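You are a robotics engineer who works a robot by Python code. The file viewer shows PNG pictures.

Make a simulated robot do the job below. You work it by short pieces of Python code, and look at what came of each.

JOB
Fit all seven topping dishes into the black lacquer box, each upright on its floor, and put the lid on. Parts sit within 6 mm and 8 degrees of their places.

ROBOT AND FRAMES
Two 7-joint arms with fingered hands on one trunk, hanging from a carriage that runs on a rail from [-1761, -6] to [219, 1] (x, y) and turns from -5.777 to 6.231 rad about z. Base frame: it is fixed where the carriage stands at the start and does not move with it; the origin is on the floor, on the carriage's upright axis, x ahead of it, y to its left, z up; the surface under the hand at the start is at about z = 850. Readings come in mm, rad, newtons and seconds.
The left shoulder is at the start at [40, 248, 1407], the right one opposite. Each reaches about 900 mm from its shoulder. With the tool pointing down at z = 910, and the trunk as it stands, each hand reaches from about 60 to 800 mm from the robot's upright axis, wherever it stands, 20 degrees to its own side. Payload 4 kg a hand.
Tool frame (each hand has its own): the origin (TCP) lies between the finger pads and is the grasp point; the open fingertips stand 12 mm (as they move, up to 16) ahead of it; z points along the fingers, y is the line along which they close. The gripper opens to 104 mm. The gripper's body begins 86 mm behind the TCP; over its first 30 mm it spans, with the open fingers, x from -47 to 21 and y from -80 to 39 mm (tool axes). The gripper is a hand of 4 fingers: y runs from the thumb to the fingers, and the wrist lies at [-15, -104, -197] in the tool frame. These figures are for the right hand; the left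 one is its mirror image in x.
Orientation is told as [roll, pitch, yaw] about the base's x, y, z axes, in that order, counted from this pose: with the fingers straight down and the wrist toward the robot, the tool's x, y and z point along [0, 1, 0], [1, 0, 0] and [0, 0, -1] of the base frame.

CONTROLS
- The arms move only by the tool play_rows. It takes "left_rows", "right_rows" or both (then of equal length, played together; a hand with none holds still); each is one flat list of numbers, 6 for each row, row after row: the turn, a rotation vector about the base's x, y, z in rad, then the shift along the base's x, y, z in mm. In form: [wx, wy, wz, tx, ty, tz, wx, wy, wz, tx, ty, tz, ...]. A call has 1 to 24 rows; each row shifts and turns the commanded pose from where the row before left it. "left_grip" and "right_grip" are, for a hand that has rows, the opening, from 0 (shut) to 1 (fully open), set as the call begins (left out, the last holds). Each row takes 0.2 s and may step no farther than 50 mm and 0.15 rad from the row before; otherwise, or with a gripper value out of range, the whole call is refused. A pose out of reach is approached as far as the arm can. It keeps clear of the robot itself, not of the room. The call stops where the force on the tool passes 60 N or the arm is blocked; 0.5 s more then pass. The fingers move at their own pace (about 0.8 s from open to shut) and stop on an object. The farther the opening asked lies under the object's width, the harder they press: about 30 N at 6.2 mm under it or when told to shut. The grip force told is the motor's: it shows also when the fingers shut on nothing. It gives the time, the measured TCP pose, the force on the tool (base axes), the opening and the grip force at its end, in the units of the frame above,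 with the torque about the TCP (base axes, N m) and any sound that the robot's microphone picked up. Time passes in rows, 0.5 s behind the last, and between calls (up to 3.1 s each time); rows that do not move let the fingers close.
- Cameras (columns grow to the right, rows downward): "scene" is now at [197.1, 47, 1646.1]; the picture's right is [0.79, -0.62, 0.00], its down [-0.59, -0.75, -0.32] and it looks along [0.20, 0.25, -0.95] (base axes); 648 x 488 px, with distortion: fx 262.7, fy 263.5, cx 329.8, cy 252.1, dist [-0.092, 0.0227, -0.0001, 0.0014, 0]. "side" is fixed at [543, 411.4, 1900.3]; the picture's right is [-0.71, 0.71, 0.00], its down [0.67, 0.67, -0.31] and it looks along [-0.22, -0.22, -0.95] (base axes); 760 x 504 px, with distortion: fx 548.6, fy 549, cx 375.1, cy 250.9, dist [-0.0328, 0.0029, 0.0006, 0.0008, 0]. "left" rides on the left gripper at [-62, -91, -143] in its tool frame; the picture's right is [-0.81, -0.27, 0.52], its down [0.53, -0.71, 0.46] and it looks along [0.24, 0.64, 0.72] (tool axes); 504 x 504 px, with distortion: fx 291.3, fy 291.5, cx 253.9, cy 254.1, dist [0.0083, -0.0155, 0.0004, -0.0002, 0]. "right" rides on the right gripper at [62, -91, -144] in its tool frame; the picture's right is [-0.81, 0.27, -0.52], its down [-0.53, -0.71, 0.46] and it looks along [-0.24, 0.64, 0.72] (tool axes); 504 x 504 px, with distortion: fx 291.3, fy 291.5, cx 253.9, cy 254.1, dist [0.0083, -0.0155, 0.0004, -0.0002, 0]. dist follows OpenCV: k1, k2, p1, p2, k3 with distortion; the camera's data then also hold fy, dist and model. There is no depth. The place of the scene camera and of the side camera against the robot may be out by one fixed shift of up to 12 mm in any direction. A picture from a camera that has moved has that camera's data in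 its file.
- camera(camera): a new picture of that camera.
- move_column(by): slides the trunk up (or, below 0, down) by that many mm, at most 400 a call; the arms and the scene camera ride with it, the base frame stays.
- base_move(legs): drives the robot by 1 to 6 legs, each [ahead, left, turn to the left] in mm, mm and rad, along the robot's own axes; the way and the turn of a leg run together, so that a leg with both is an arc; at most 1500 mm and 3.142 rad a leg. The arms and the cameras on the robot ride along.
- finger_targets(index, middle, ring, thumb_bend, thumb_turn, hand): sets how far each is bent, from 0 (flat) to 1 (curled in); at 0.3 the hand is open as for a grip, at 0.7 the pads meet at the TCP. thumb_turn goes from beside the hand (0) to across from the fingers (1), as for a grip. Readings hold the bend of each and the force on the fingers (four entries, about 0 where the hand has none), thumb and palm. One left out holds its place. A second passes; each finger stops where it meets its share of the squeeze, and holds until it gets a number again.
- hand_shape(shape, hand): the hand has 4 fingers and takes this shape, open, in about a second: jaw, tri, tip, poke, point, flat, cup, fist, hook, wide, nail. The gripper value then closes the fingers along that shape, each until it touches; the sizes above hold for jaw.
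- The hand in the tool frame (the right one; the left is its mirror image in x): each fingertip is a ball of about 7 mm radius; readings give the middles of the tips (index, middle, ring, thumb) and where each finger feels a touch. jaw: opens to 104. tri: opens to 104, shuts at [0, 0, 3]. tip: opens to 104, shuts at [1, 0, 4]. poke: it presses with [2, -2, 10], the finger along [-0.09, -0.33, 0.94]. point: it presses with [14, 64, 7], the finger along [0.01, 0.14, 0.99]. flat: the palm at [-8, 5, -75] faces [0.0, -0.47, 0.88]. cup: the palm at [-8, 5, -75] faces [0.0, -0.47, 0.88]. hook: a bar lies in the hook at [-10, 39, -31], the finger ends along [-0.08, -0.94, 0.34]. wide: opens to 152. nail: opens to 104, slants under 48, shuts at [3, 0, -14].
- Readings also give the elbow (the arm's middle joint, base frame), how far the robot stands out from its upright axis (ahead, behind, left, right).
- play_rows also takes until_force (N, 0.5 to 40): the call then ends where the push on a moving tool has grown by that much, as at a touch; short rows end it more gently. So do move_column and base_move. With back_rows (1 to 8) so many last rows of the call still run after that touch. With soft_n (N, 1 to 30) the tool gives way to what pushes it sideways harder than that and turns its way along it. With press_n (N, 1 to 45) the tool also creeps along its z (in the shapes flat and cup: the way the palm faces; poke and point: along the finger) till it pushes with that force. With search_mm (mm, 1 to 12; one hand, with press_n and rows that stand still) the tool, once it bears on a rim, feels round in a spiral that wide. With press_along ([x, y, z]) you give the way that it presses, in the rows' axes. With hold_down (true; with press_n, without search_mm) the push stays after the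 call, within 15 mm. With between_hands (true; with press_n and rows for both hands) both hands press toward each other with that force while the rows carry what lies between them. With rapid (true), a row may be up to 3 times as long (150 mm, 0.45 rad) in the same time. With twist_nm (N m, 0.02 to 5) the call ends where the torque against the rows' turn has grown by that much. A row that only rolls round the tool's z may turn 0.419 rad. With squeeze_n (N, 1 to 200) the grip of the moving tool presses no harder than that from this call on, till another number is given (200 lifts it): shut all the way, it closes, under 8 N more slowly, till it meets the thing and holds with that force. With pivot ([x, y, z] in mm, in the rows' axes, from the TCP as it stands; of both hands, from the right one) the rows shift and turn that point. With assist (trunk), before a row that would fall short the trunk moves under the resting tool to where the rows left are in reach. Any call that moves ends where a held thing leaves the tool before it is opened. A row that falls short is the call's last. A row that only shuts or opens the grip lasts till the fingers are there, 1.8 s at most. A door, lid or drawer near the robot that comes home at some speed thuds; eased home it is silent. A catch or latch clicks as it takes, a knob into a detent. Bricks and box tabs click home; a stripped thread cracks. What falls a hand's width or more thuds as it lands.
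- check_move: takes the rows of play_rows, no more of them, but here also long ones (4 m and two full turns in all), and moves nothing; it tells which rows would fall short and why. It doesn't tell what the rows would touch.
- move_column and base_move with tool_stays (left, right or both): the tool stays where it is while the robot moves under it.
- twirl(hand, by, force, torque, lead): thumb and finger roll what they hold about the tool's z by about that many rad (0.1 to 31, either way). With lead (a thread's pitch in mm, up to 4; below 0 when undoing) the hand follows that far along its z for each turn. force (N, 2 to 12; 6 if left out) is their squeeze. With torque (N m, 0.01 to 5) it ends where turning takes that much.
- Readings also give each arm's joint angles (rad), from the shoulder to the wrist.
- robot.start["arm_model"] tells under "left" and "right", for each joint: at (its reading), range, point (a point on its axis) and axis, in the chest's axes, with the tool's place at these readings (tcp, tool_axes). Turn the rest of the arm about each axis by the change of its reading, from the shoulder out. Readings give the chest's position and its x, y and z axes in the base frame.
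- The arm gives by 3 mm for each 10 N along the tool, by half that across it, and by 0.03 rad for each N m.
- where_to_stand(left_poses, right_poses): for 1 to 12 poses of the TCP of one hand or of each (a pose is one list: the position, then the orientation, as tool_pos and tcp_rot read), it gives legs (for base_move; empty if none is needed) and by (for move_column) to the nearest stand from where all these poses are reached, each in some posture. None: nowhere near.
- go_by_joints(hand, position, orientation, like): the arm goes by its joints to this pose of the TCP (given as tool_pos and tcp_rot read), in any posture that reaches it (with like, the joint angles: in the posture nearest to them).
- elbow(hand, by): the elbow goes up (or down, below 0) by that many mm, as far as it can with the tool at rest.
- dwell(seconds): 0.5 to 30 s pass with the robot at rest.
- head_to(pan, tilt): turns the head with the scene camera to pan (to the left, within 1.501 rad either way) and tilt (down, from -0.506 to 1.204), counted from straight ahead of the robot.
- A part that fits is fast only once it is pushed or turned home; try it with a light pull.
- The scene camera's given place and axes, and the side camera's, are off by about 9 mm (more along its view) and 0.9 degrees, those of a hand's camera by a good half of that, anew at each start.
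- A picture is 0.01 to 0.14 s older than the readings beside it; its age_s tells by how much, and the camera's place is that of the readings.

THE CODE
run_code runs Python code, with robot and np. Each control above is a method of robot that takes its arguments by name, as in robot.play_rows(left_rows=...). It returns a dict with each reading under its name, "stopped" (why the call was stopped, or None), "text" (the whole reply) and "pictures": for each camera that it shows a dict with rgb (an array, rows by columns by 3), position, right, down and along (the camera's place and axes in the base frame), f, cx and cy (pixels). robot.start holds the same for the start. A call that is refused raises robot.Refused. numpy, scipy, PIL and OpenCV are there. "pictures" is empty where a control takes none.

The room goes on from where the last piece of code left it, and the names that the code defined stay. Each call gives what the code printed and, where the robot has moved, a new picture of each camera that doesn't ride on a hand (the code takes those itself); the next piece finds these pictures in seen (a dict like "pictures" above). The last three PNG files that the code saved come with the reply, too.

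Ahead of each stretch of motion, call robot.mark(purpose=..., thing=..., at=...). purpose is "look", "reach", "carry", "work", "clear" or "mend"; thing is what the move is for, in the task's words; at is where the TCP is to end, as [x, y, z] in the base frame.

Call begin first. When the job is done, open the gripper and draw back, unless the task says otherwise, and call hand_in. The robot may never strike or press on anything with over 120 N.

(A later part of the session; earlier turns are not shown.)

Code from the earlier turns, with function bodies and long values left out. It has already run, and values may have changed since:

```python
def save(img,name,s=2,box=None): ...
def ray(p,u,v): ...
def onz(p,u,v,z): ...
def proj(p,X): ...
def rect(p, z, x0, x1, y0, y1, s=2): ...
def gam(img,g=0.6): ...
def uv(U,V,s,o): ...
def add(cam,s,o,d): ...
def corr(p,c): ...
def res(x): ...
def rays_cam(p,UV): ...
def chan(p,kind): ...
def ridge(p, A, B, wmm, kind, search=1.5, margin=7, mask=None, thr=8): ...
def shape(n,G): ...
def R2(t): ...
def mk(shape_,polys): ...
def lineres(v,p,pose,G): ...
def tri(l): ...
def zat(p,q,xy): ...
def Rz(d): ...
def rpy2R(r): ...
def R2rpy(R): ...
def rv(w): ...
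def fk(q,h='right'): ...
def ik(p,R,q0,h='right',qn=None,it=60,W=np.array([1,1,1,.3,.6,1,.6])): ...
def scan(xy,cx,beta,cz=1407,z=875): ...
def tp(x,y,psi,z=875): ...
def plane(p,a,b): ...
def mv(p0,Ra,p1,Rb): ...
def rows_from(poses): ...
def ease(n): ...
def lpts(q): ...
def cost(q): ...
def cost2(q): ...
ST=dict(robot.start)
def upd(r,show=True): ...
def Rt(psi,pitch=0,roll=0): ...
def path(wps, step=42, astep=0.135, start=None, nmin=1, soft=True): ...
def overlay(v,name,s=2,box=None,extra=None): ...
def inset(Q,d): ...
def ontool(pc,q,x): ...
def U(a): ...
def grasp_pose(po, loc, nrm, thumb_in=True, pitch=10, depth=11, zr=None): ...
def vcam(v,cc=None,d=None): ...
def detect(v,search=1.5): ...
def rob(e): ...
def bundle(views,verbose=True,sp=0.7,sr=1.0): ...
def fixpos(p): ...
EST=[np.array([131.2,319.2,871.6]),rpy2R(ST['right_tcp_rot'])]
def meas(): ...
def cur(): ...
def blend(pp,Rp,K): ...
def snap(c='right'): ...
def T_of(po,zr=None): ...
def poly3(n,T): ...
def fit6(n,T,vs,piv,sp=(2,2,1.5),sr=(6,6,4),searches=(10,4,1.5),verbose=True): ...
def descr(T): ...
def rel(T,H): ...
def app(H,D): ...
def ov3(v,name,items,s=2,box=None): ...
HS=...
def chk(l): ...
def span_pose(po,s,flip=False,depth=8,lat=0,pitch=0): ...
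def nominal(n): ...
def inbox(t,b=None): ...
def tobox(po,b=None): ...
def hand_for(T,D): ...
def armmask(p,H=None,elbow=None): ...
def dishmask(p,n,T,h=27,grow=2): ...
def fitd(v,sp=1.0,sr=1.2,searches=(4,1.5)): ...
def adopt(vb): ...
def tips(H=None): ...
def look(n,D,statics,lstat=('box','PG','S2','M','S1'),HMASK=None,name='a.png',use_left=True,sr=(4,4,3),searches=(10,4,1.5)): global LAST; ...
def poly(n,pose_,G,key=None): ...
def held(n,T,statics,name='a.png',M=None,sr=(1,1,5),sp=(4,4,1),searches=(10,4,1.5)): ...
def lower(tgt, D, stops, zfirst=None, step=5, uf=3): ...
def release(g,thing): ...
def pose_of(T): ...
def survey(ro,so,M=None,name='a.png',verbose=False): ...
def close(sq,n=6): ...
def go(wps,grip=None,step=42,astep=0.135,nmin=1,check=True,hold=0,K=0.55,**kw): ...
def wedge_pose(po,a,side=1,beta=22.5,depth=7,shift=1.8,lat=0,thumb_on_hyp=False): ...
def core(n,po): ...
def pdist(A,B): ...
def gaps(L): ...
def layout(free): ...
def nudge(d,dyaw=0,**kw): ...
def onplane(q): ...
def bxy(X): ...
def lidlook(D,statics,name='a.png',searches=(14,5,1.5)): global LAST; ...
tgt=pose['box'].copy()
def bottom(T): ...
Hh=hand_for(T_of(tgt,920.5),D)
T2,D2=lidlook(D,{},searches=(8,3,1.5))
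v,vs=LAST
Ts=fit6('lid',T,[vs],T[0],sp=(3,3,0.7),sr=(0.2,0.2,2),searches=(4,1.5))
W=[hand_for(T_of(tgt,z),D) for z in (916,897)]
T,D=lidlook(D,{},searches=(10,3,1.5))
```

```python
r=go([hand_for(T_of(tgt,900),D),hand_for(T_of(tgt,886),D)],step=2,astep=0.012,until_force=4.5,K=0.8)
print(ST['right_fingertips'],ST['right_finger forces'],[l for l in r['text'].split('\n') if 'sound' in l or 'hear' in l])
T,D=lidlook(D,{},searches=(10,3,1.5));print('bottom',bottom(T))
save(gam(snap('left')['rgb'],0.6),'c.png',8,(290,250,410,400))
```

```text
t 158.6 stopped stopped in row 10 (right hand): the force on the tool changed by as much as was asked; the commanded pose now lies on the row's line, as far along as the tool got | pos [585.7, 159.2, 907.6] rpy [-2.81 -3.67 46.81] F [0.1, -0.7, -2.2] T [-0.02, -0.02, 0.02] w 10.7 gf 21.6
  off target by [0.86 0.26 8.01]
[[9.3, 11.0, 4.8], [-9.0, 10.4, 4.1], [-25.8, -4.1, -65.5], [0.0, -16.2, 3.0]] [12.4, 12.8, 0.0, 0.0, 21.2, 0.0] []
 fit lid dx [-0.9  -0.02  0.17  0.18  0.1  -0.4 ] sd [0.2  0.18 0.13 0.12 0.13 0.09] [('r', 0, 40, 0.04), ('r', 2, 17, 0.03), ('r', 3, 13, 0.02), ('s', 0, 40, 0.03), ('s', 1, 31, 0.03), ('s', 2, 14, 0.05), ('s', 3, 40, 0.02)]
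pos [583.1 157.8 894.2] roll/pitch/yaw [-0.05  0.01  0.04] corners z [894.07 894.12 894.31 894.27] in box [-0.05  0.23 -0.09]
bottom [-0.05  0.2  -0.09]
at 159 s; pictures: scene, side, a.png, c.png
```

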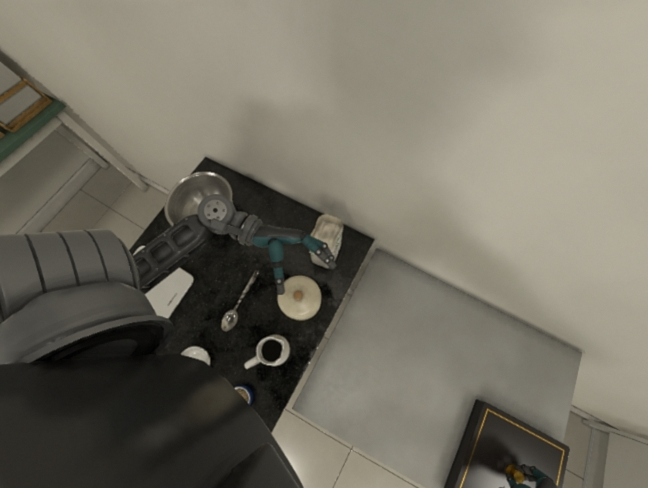

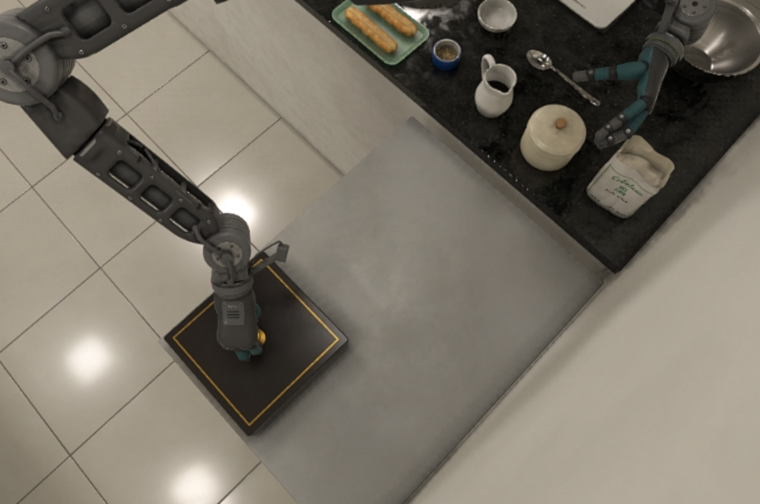

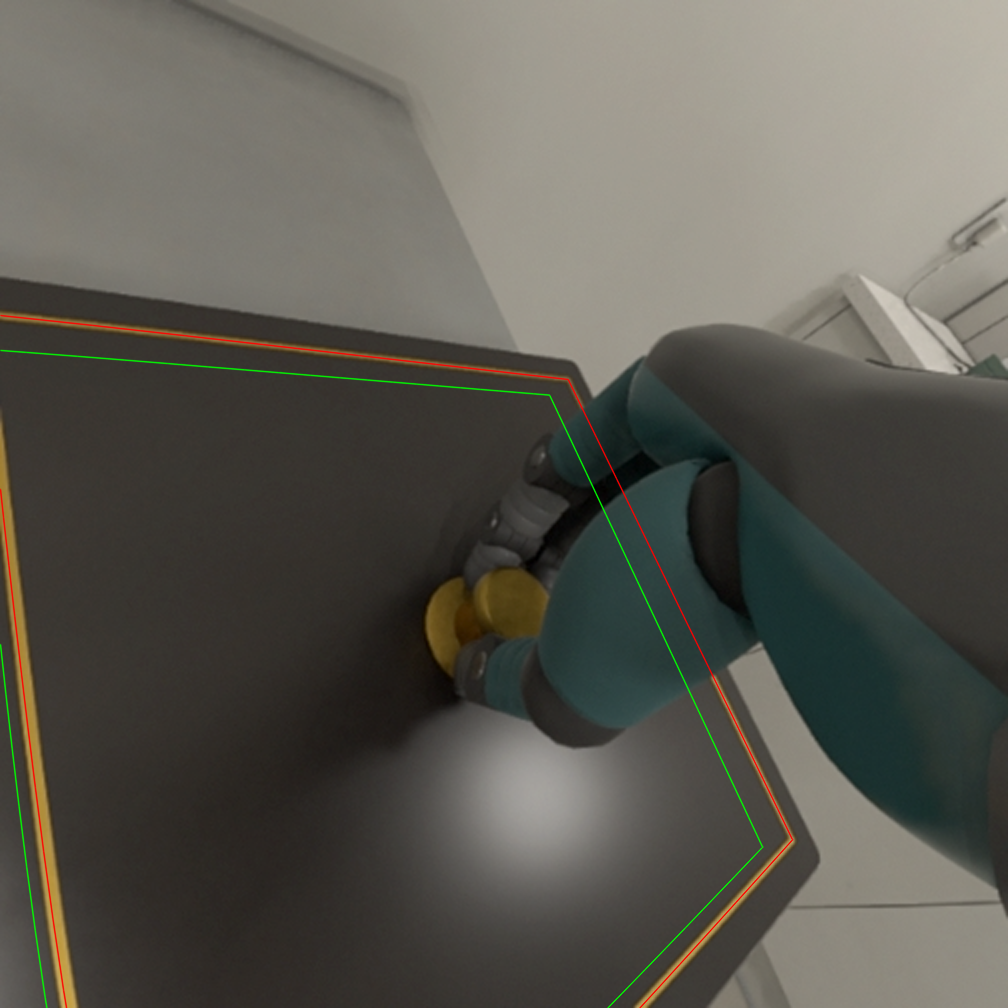

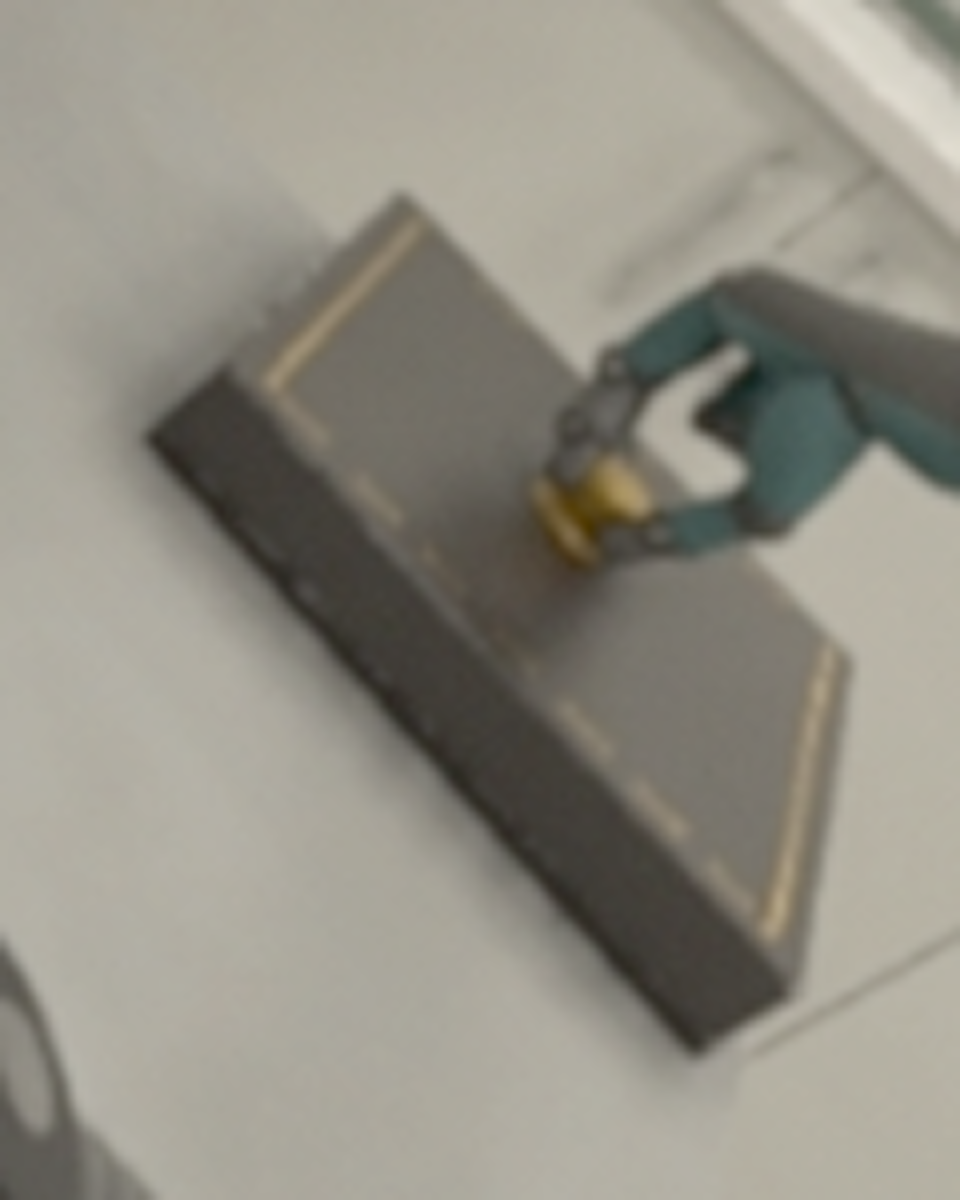

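```python
print(ST.get('text') if isinstance(ST,dict) else ST)
print(cur())
```

```text
taken
(array([585.7, 159.2, 907.6]), array([[-0.73,  0.68,  0.08],
       [ 0.69,  0.73,  0.01],
       [-0.05,  0.06, -1.  ]]))
at 159 s; pictures: none, as the robot has not moved
```

```python
print({k:v for k,v in ST.items() if k.startswith('right_') and k!='pictures'})
robot.mark(purpose='work',thing='lid of the black lacquer box',at=(cur()[0]+[0,0,-2.5]).round(0).tolist())
r=nudge(np.array([0,0,-2.5]),until_force=8)
print(r['text'])
T,D=lidlook(D,{})
```

```text
{'right_tool_pos': [585.7, 159.2, 907.6], 'right_tcp_rot': [-0.049, -0.064, 0.817], 'right_ft_force': [0.1, -0.7, -2.2], 'right_wrist_torque': [-0.02, -0.02, 0.02], 'right_gripper_width': 10.7, 'right_finger_force': 21.6, 'right_shape': 'tri', 'right_bend': [0.67, 0.68, 1.0, 0.62, 1.0], 'right_finger forces': [12.4, 12.8, 0.0, 0.0, 21.2, 0.0], 'right_fingertips': [[9.3, 11.0, 4.8], [-9.0, 10.4, 4.1], [-25.8, -4.1, -65.5], [0.0, -16.2, 3.0]], 'right_joint angles': [-0.038, 1.449, -0.857, 1.944, -0.028, -0.723, 1.749], 'right_elbow': [543.7, -176.3, 1348.9], 'right_mean force': [0.14, -0.15, -3.67], 'right_touch': [[6.5, 7.6, 3.1], [-6.3, 7.3, 5.3], None, [0.1, -13.4, 1.9]]}
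t 159.1 stopped None | pos [585.8, 159.3, 907.3] rpy [-2.75 -3.67 46.81] F [-1.3, -2.4, 4.5] T [0.03, -0.03, 0.03] w 10.8 gf 22.4
time_s: 159.1
left_tool_pos: [-75.4, 310.4, 1105.4]
left_tcp_rot: [-1.231, -0.008, 0.994]
left_ft_force: [0.5, 0.5, 0.5]
left_wrist_torque: [-0.02, 0.02, 0.02]
left_gripper_width: 103.6
left_finger_force: 0.1
left_shape: jaw
left_bend: [0.3, 0.3, 0.3, 0.3, 0.97]
left_finger forces: [0.0, 0.1, 0.1, 0.0, 0.1, 0.1]
left_fingertips: [[-5.8, 57.4, 2.6], [11.2, 58.3, 3.9], [28.8, 59.5, -0.2], [0.1, -59.1, 1.8]]
left_joint angles: [-0.836, 0.298, 0.41, 2.314, 1.78, -1.15, -0.105]
left_elbow: [-392.8, -12.1, 1186.1]
right_tool_pos: [585.8, 159.3, 907.3]
right_tcp_rot: [-0.048, -0.064, 0.817]
right_ft_force: [-1.3, -2.4, 4.5]
right_wrist_torque: [0.03, -0.03, 0.03]
right_gripper_width: 10.8
right_finger_force: 22.4
right_shape: tri
right_bend: [0.67, 0.68, 1.0, 0.62, 1.0]
right_finger forces: [11.6, 15.2, 0.0, 0.0, 22.8, 0.0]
right_fingertips: [[9.3, 11.0, 4.8], [-9.0, 10.4, 4.1], [-25.8, -4.1, -65.5], [0.0, -16.2, 3.0]]
right_touch: [[7.2, 7.4, 3.0], [-6.3, 6.9, 6.3], -, [-0.1, -12.9, 2.1]]
right_joint angles: [-0.04, 1.445, -0.857, 1.943, -0.033, -0.723, 1.751]
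right_elbow: [541.3, -175.4, 1347.5]
right joints allow a turn about the tool's z of: [2.443, -0.524]
trunk travel left (down, up): [-535.0, 228.0]
robot x, y, heading: [1.2, -0.3, 1.152]
stands out: [427.0, 236.0, 459.0, 637.0]
chest position: [0.2, -1.1, 1413.3]
chest axes: [[0.4031, 0.9152, -0.0002], [-0.9152, 0.4031, -0.0002], [-0.0001, 0.0002, 1.0]]
head pan, tilt: [0.902, 1.25]
 fit lid dx [-0.01 -0.07  0.72  0.04 -0.05  0.01] sd [0.2  0.18 0.13 0.12 0.13 0.09] [('r', 0, 40, 0.04), ('r', 2, 17, 0.03), ('r', 3, 13, 0.02), ('s', 0, 40, 0.03), ('s', 1, 31, 0.04), ('s', 2, 13, 0.05), ('s', 3, 40, 0.03)]
pos [583.2 157.8 893.6] roll/pitch/yaw [ 0.01 -0.02  0.06] corners z [893.67 893.6  893.57 893.63] in box [ 0.    0.23 -0.07]
at 159 s; pictures: scene, side, a.png
```

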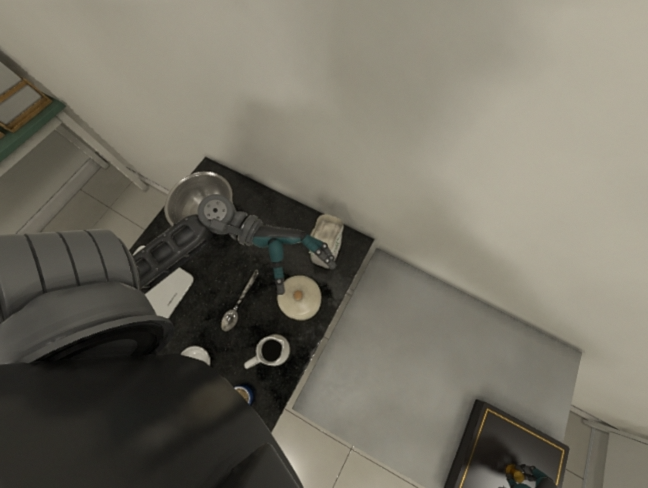

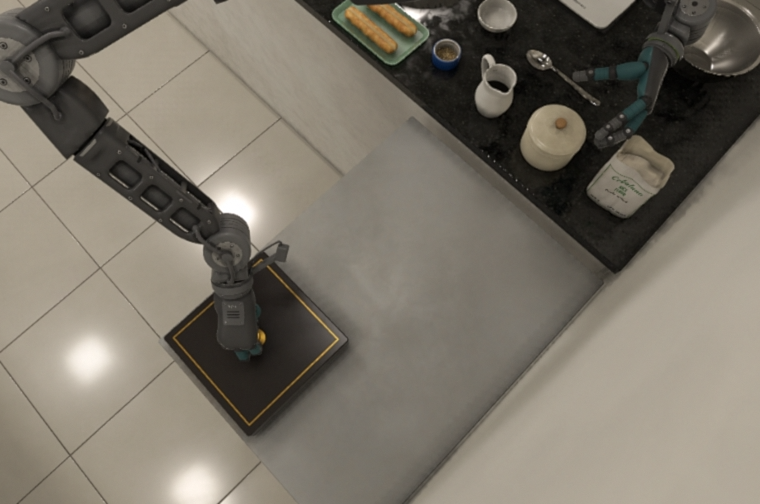

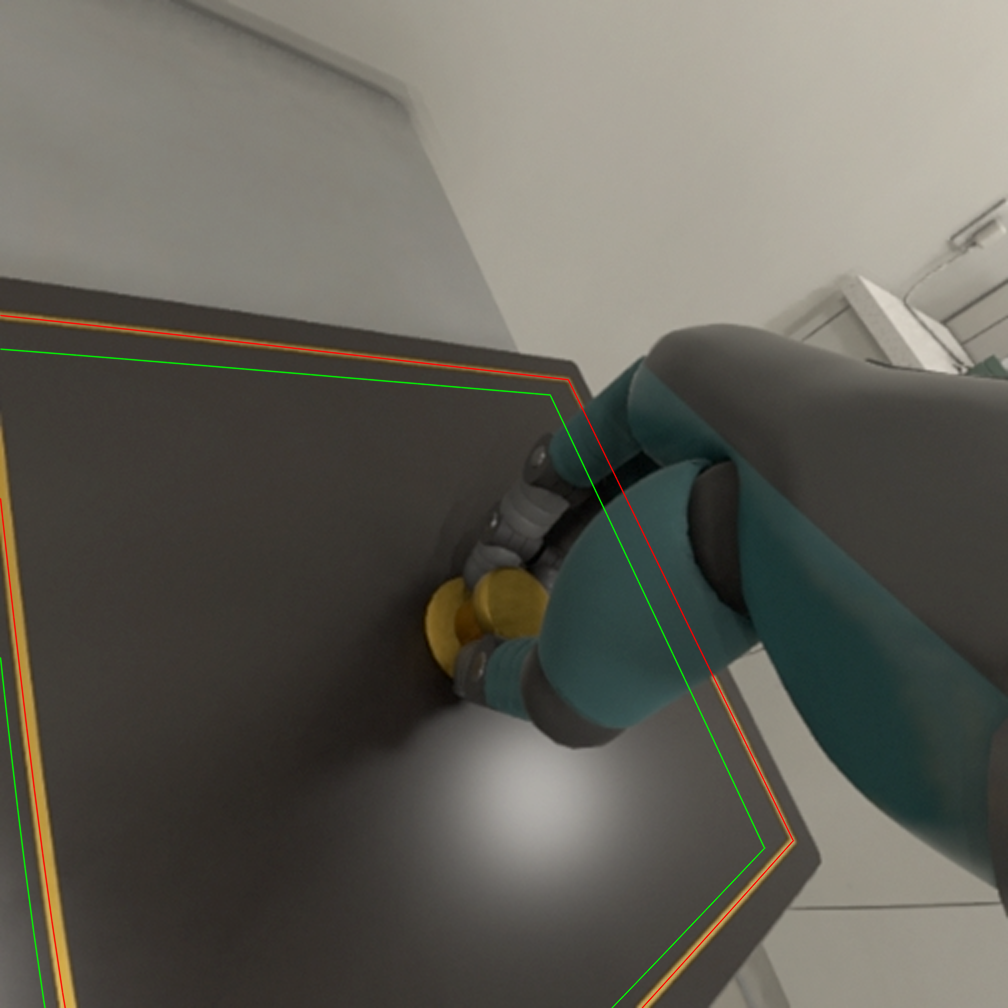

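```python
H=cur()
end=H[0]+np.array([-45,-50,150.])
robot.mark(purpose='clear',thing='lid of the black lacquer box',at=end.round(0).tolist())
r=upd(robot.play_rows(right_rows=[0.]*18,right_grip=0.45))
print(ST['right_fingertips'],ST['right_finger forces'],ST['right_gripper_width'])
assert max(ST['right_finger forces'])<1.5
H=cur()
r=go([(H[0]+[0,0,18],H[1]),(H[0]+[0,0,55],H[1]),(end,H[1])])
print([l for l in r['text'].split('\n') if 'sound' in l or 'hear' in l])
T,_=None,None
v=dict(cam='right',p=snap(),mask=HS);vs=dict(cam='side',p=snap('side'));vs['mask']=armmask(vcam(vs))
save(v['p']['rgb'],'b.png',2)
save(snap('left')['rgb'],'c.png',2)
```

```text
t 161.5 stopped None | pos [585.4, 159.2, 907.8] rpy [-2.86 -3.55 46.7 ] F [-0.5, -0.4, -0.2] T [-0.03, -0.01, -0.01] w 47.0 gf 0.0
[[8.7, 29.3, 3.7], [-8.9, 30.1, 4.4], [-25.2, -6.8, -55.6], [-0.5, -31.8, 3.0]] [0.0, 0.1, 0.0, 0.1, 0.1, 0.0] 47.0
t 163.1 stopped None | pos [540.9, 110.8, 1059.4] rpy [-2.81 -3.67 46.58] F [-0.5, 0.2, -0.2] T [0.01, 0.01, -0.02] w 47.0 gf 0.1
[]
at 163 s; pictures: scene, side, b.png, c.png
```

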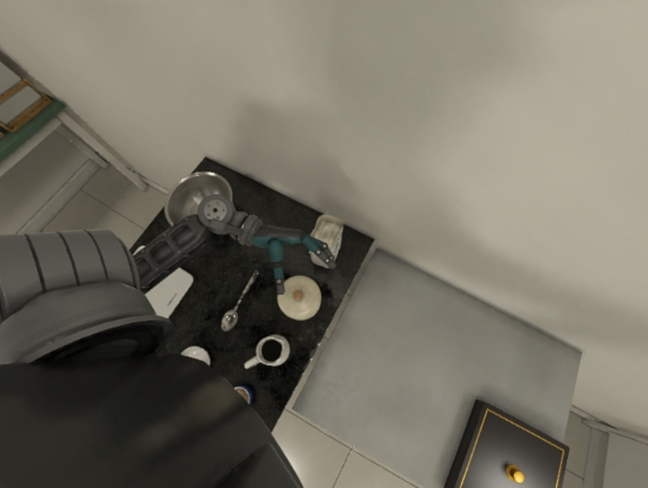

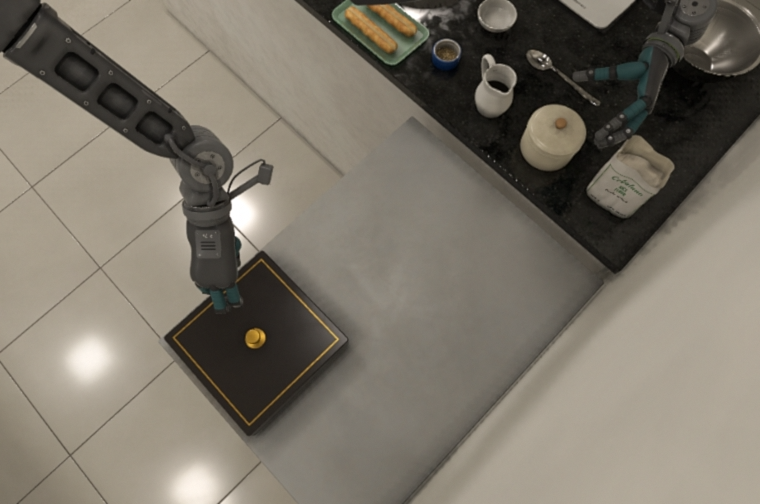

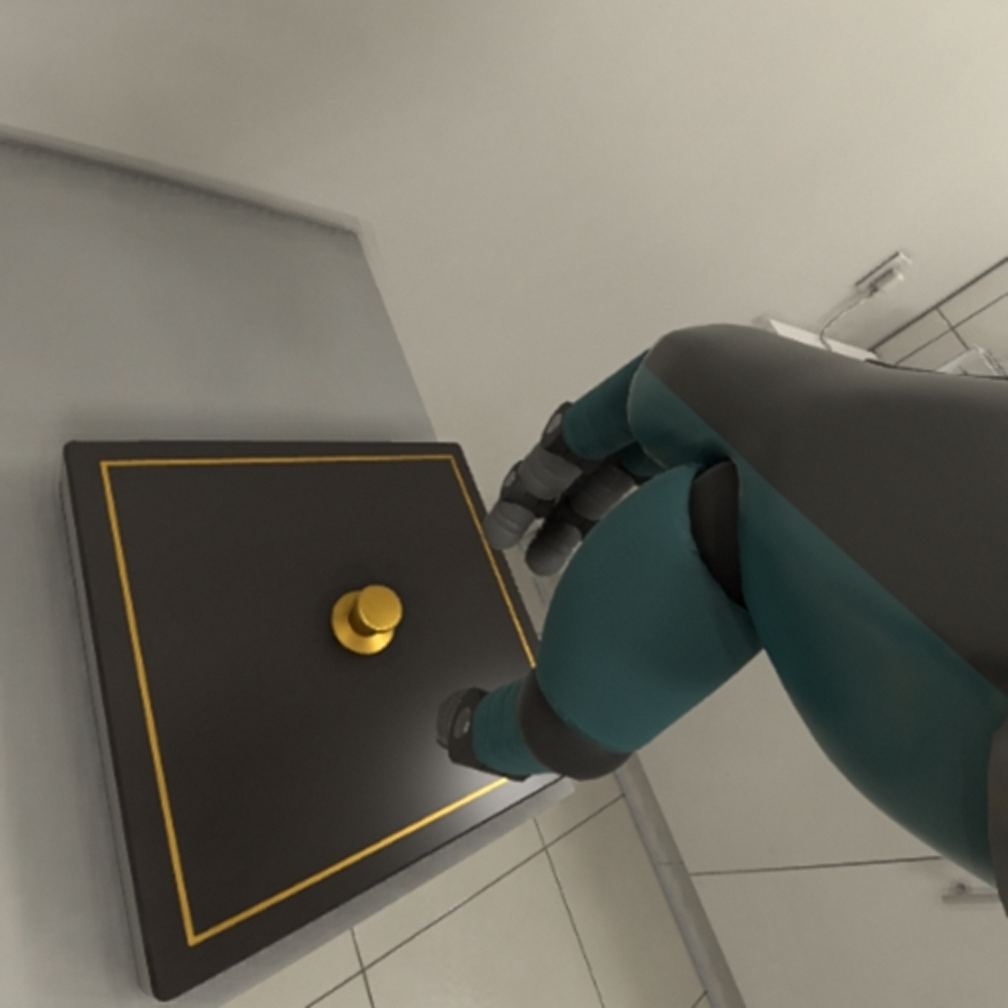

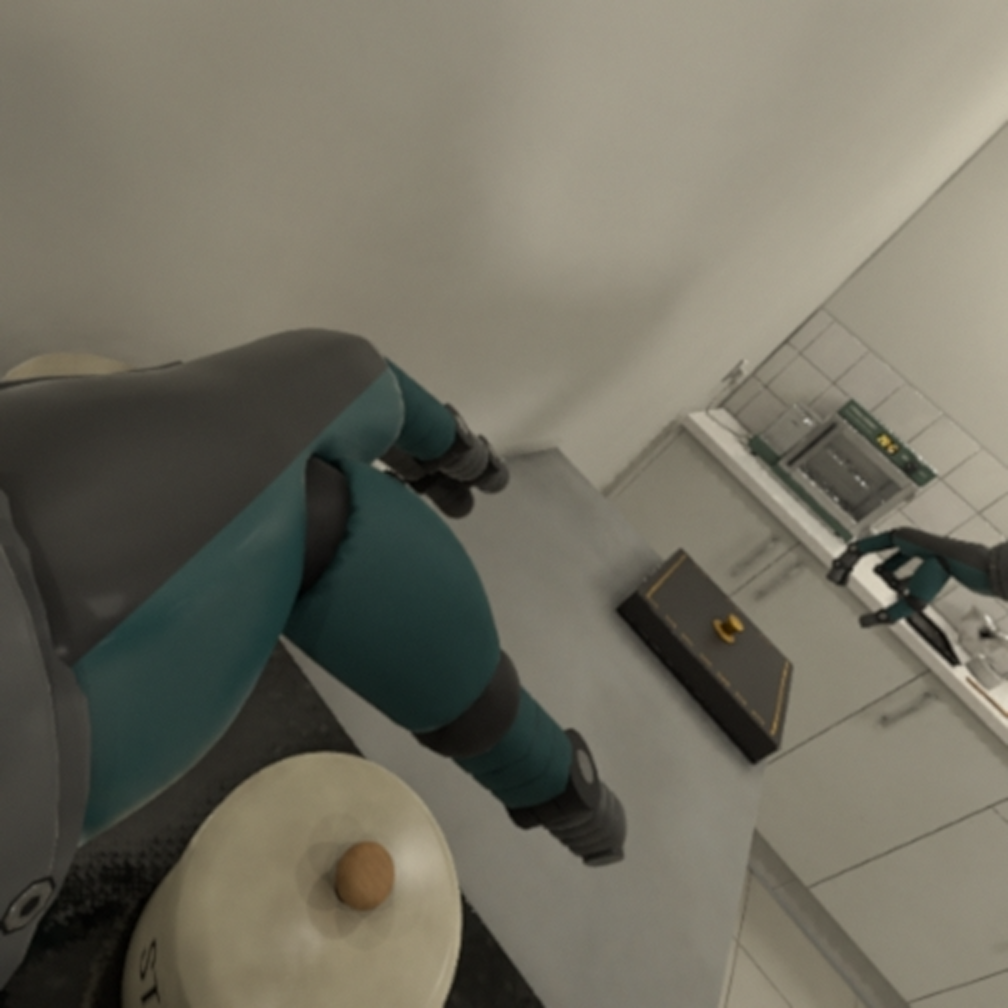

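```python
Tl=(np.array([583.2,157.8,893.6]),None)
T0=app(H,D)
D2=rel(T0,cur())
T,D2=lidlook(D2,{})
print(ST['right_gripper_width'],ST['right_tool_pos'])
```

```text
fit lid dx [-0.09 -1.31 -0.24  0.19  0.03 -0.02] sd [0.46 0.98 0.61 0.29 0.16 0.08] [('r', 0, 40, 0.07), ('r', 1, 40, 0.06), ('r', 2, 31, 0.31), ('r', 3, 10, 0.02), ('s', 0, 40, 0.4), ('s', 1, 40, 0.04), ('s', 2, 24, 0.16), ('s', 3, 40, 0.07)]
pos [583.  157.  893.5] roll/pitch/yaw [0.2  0.02 0.04] corners z [893.85 893.91 893.17 893.11] in box [-0.16 -0.55 -0.09]
47.0 [540.9, 110.8, 1059.4]
at 163 s; pictures: a.png
```

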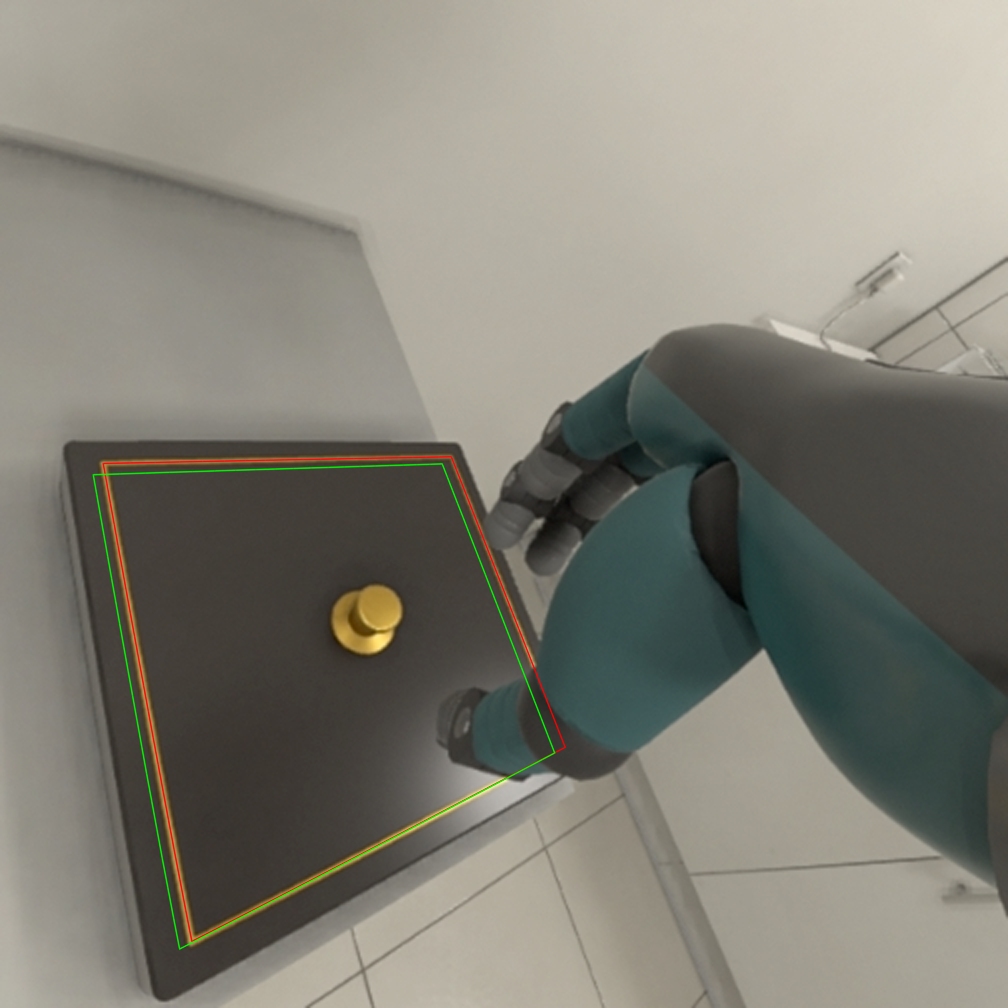

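Request:
hand_in()

```text
Handed in.
```

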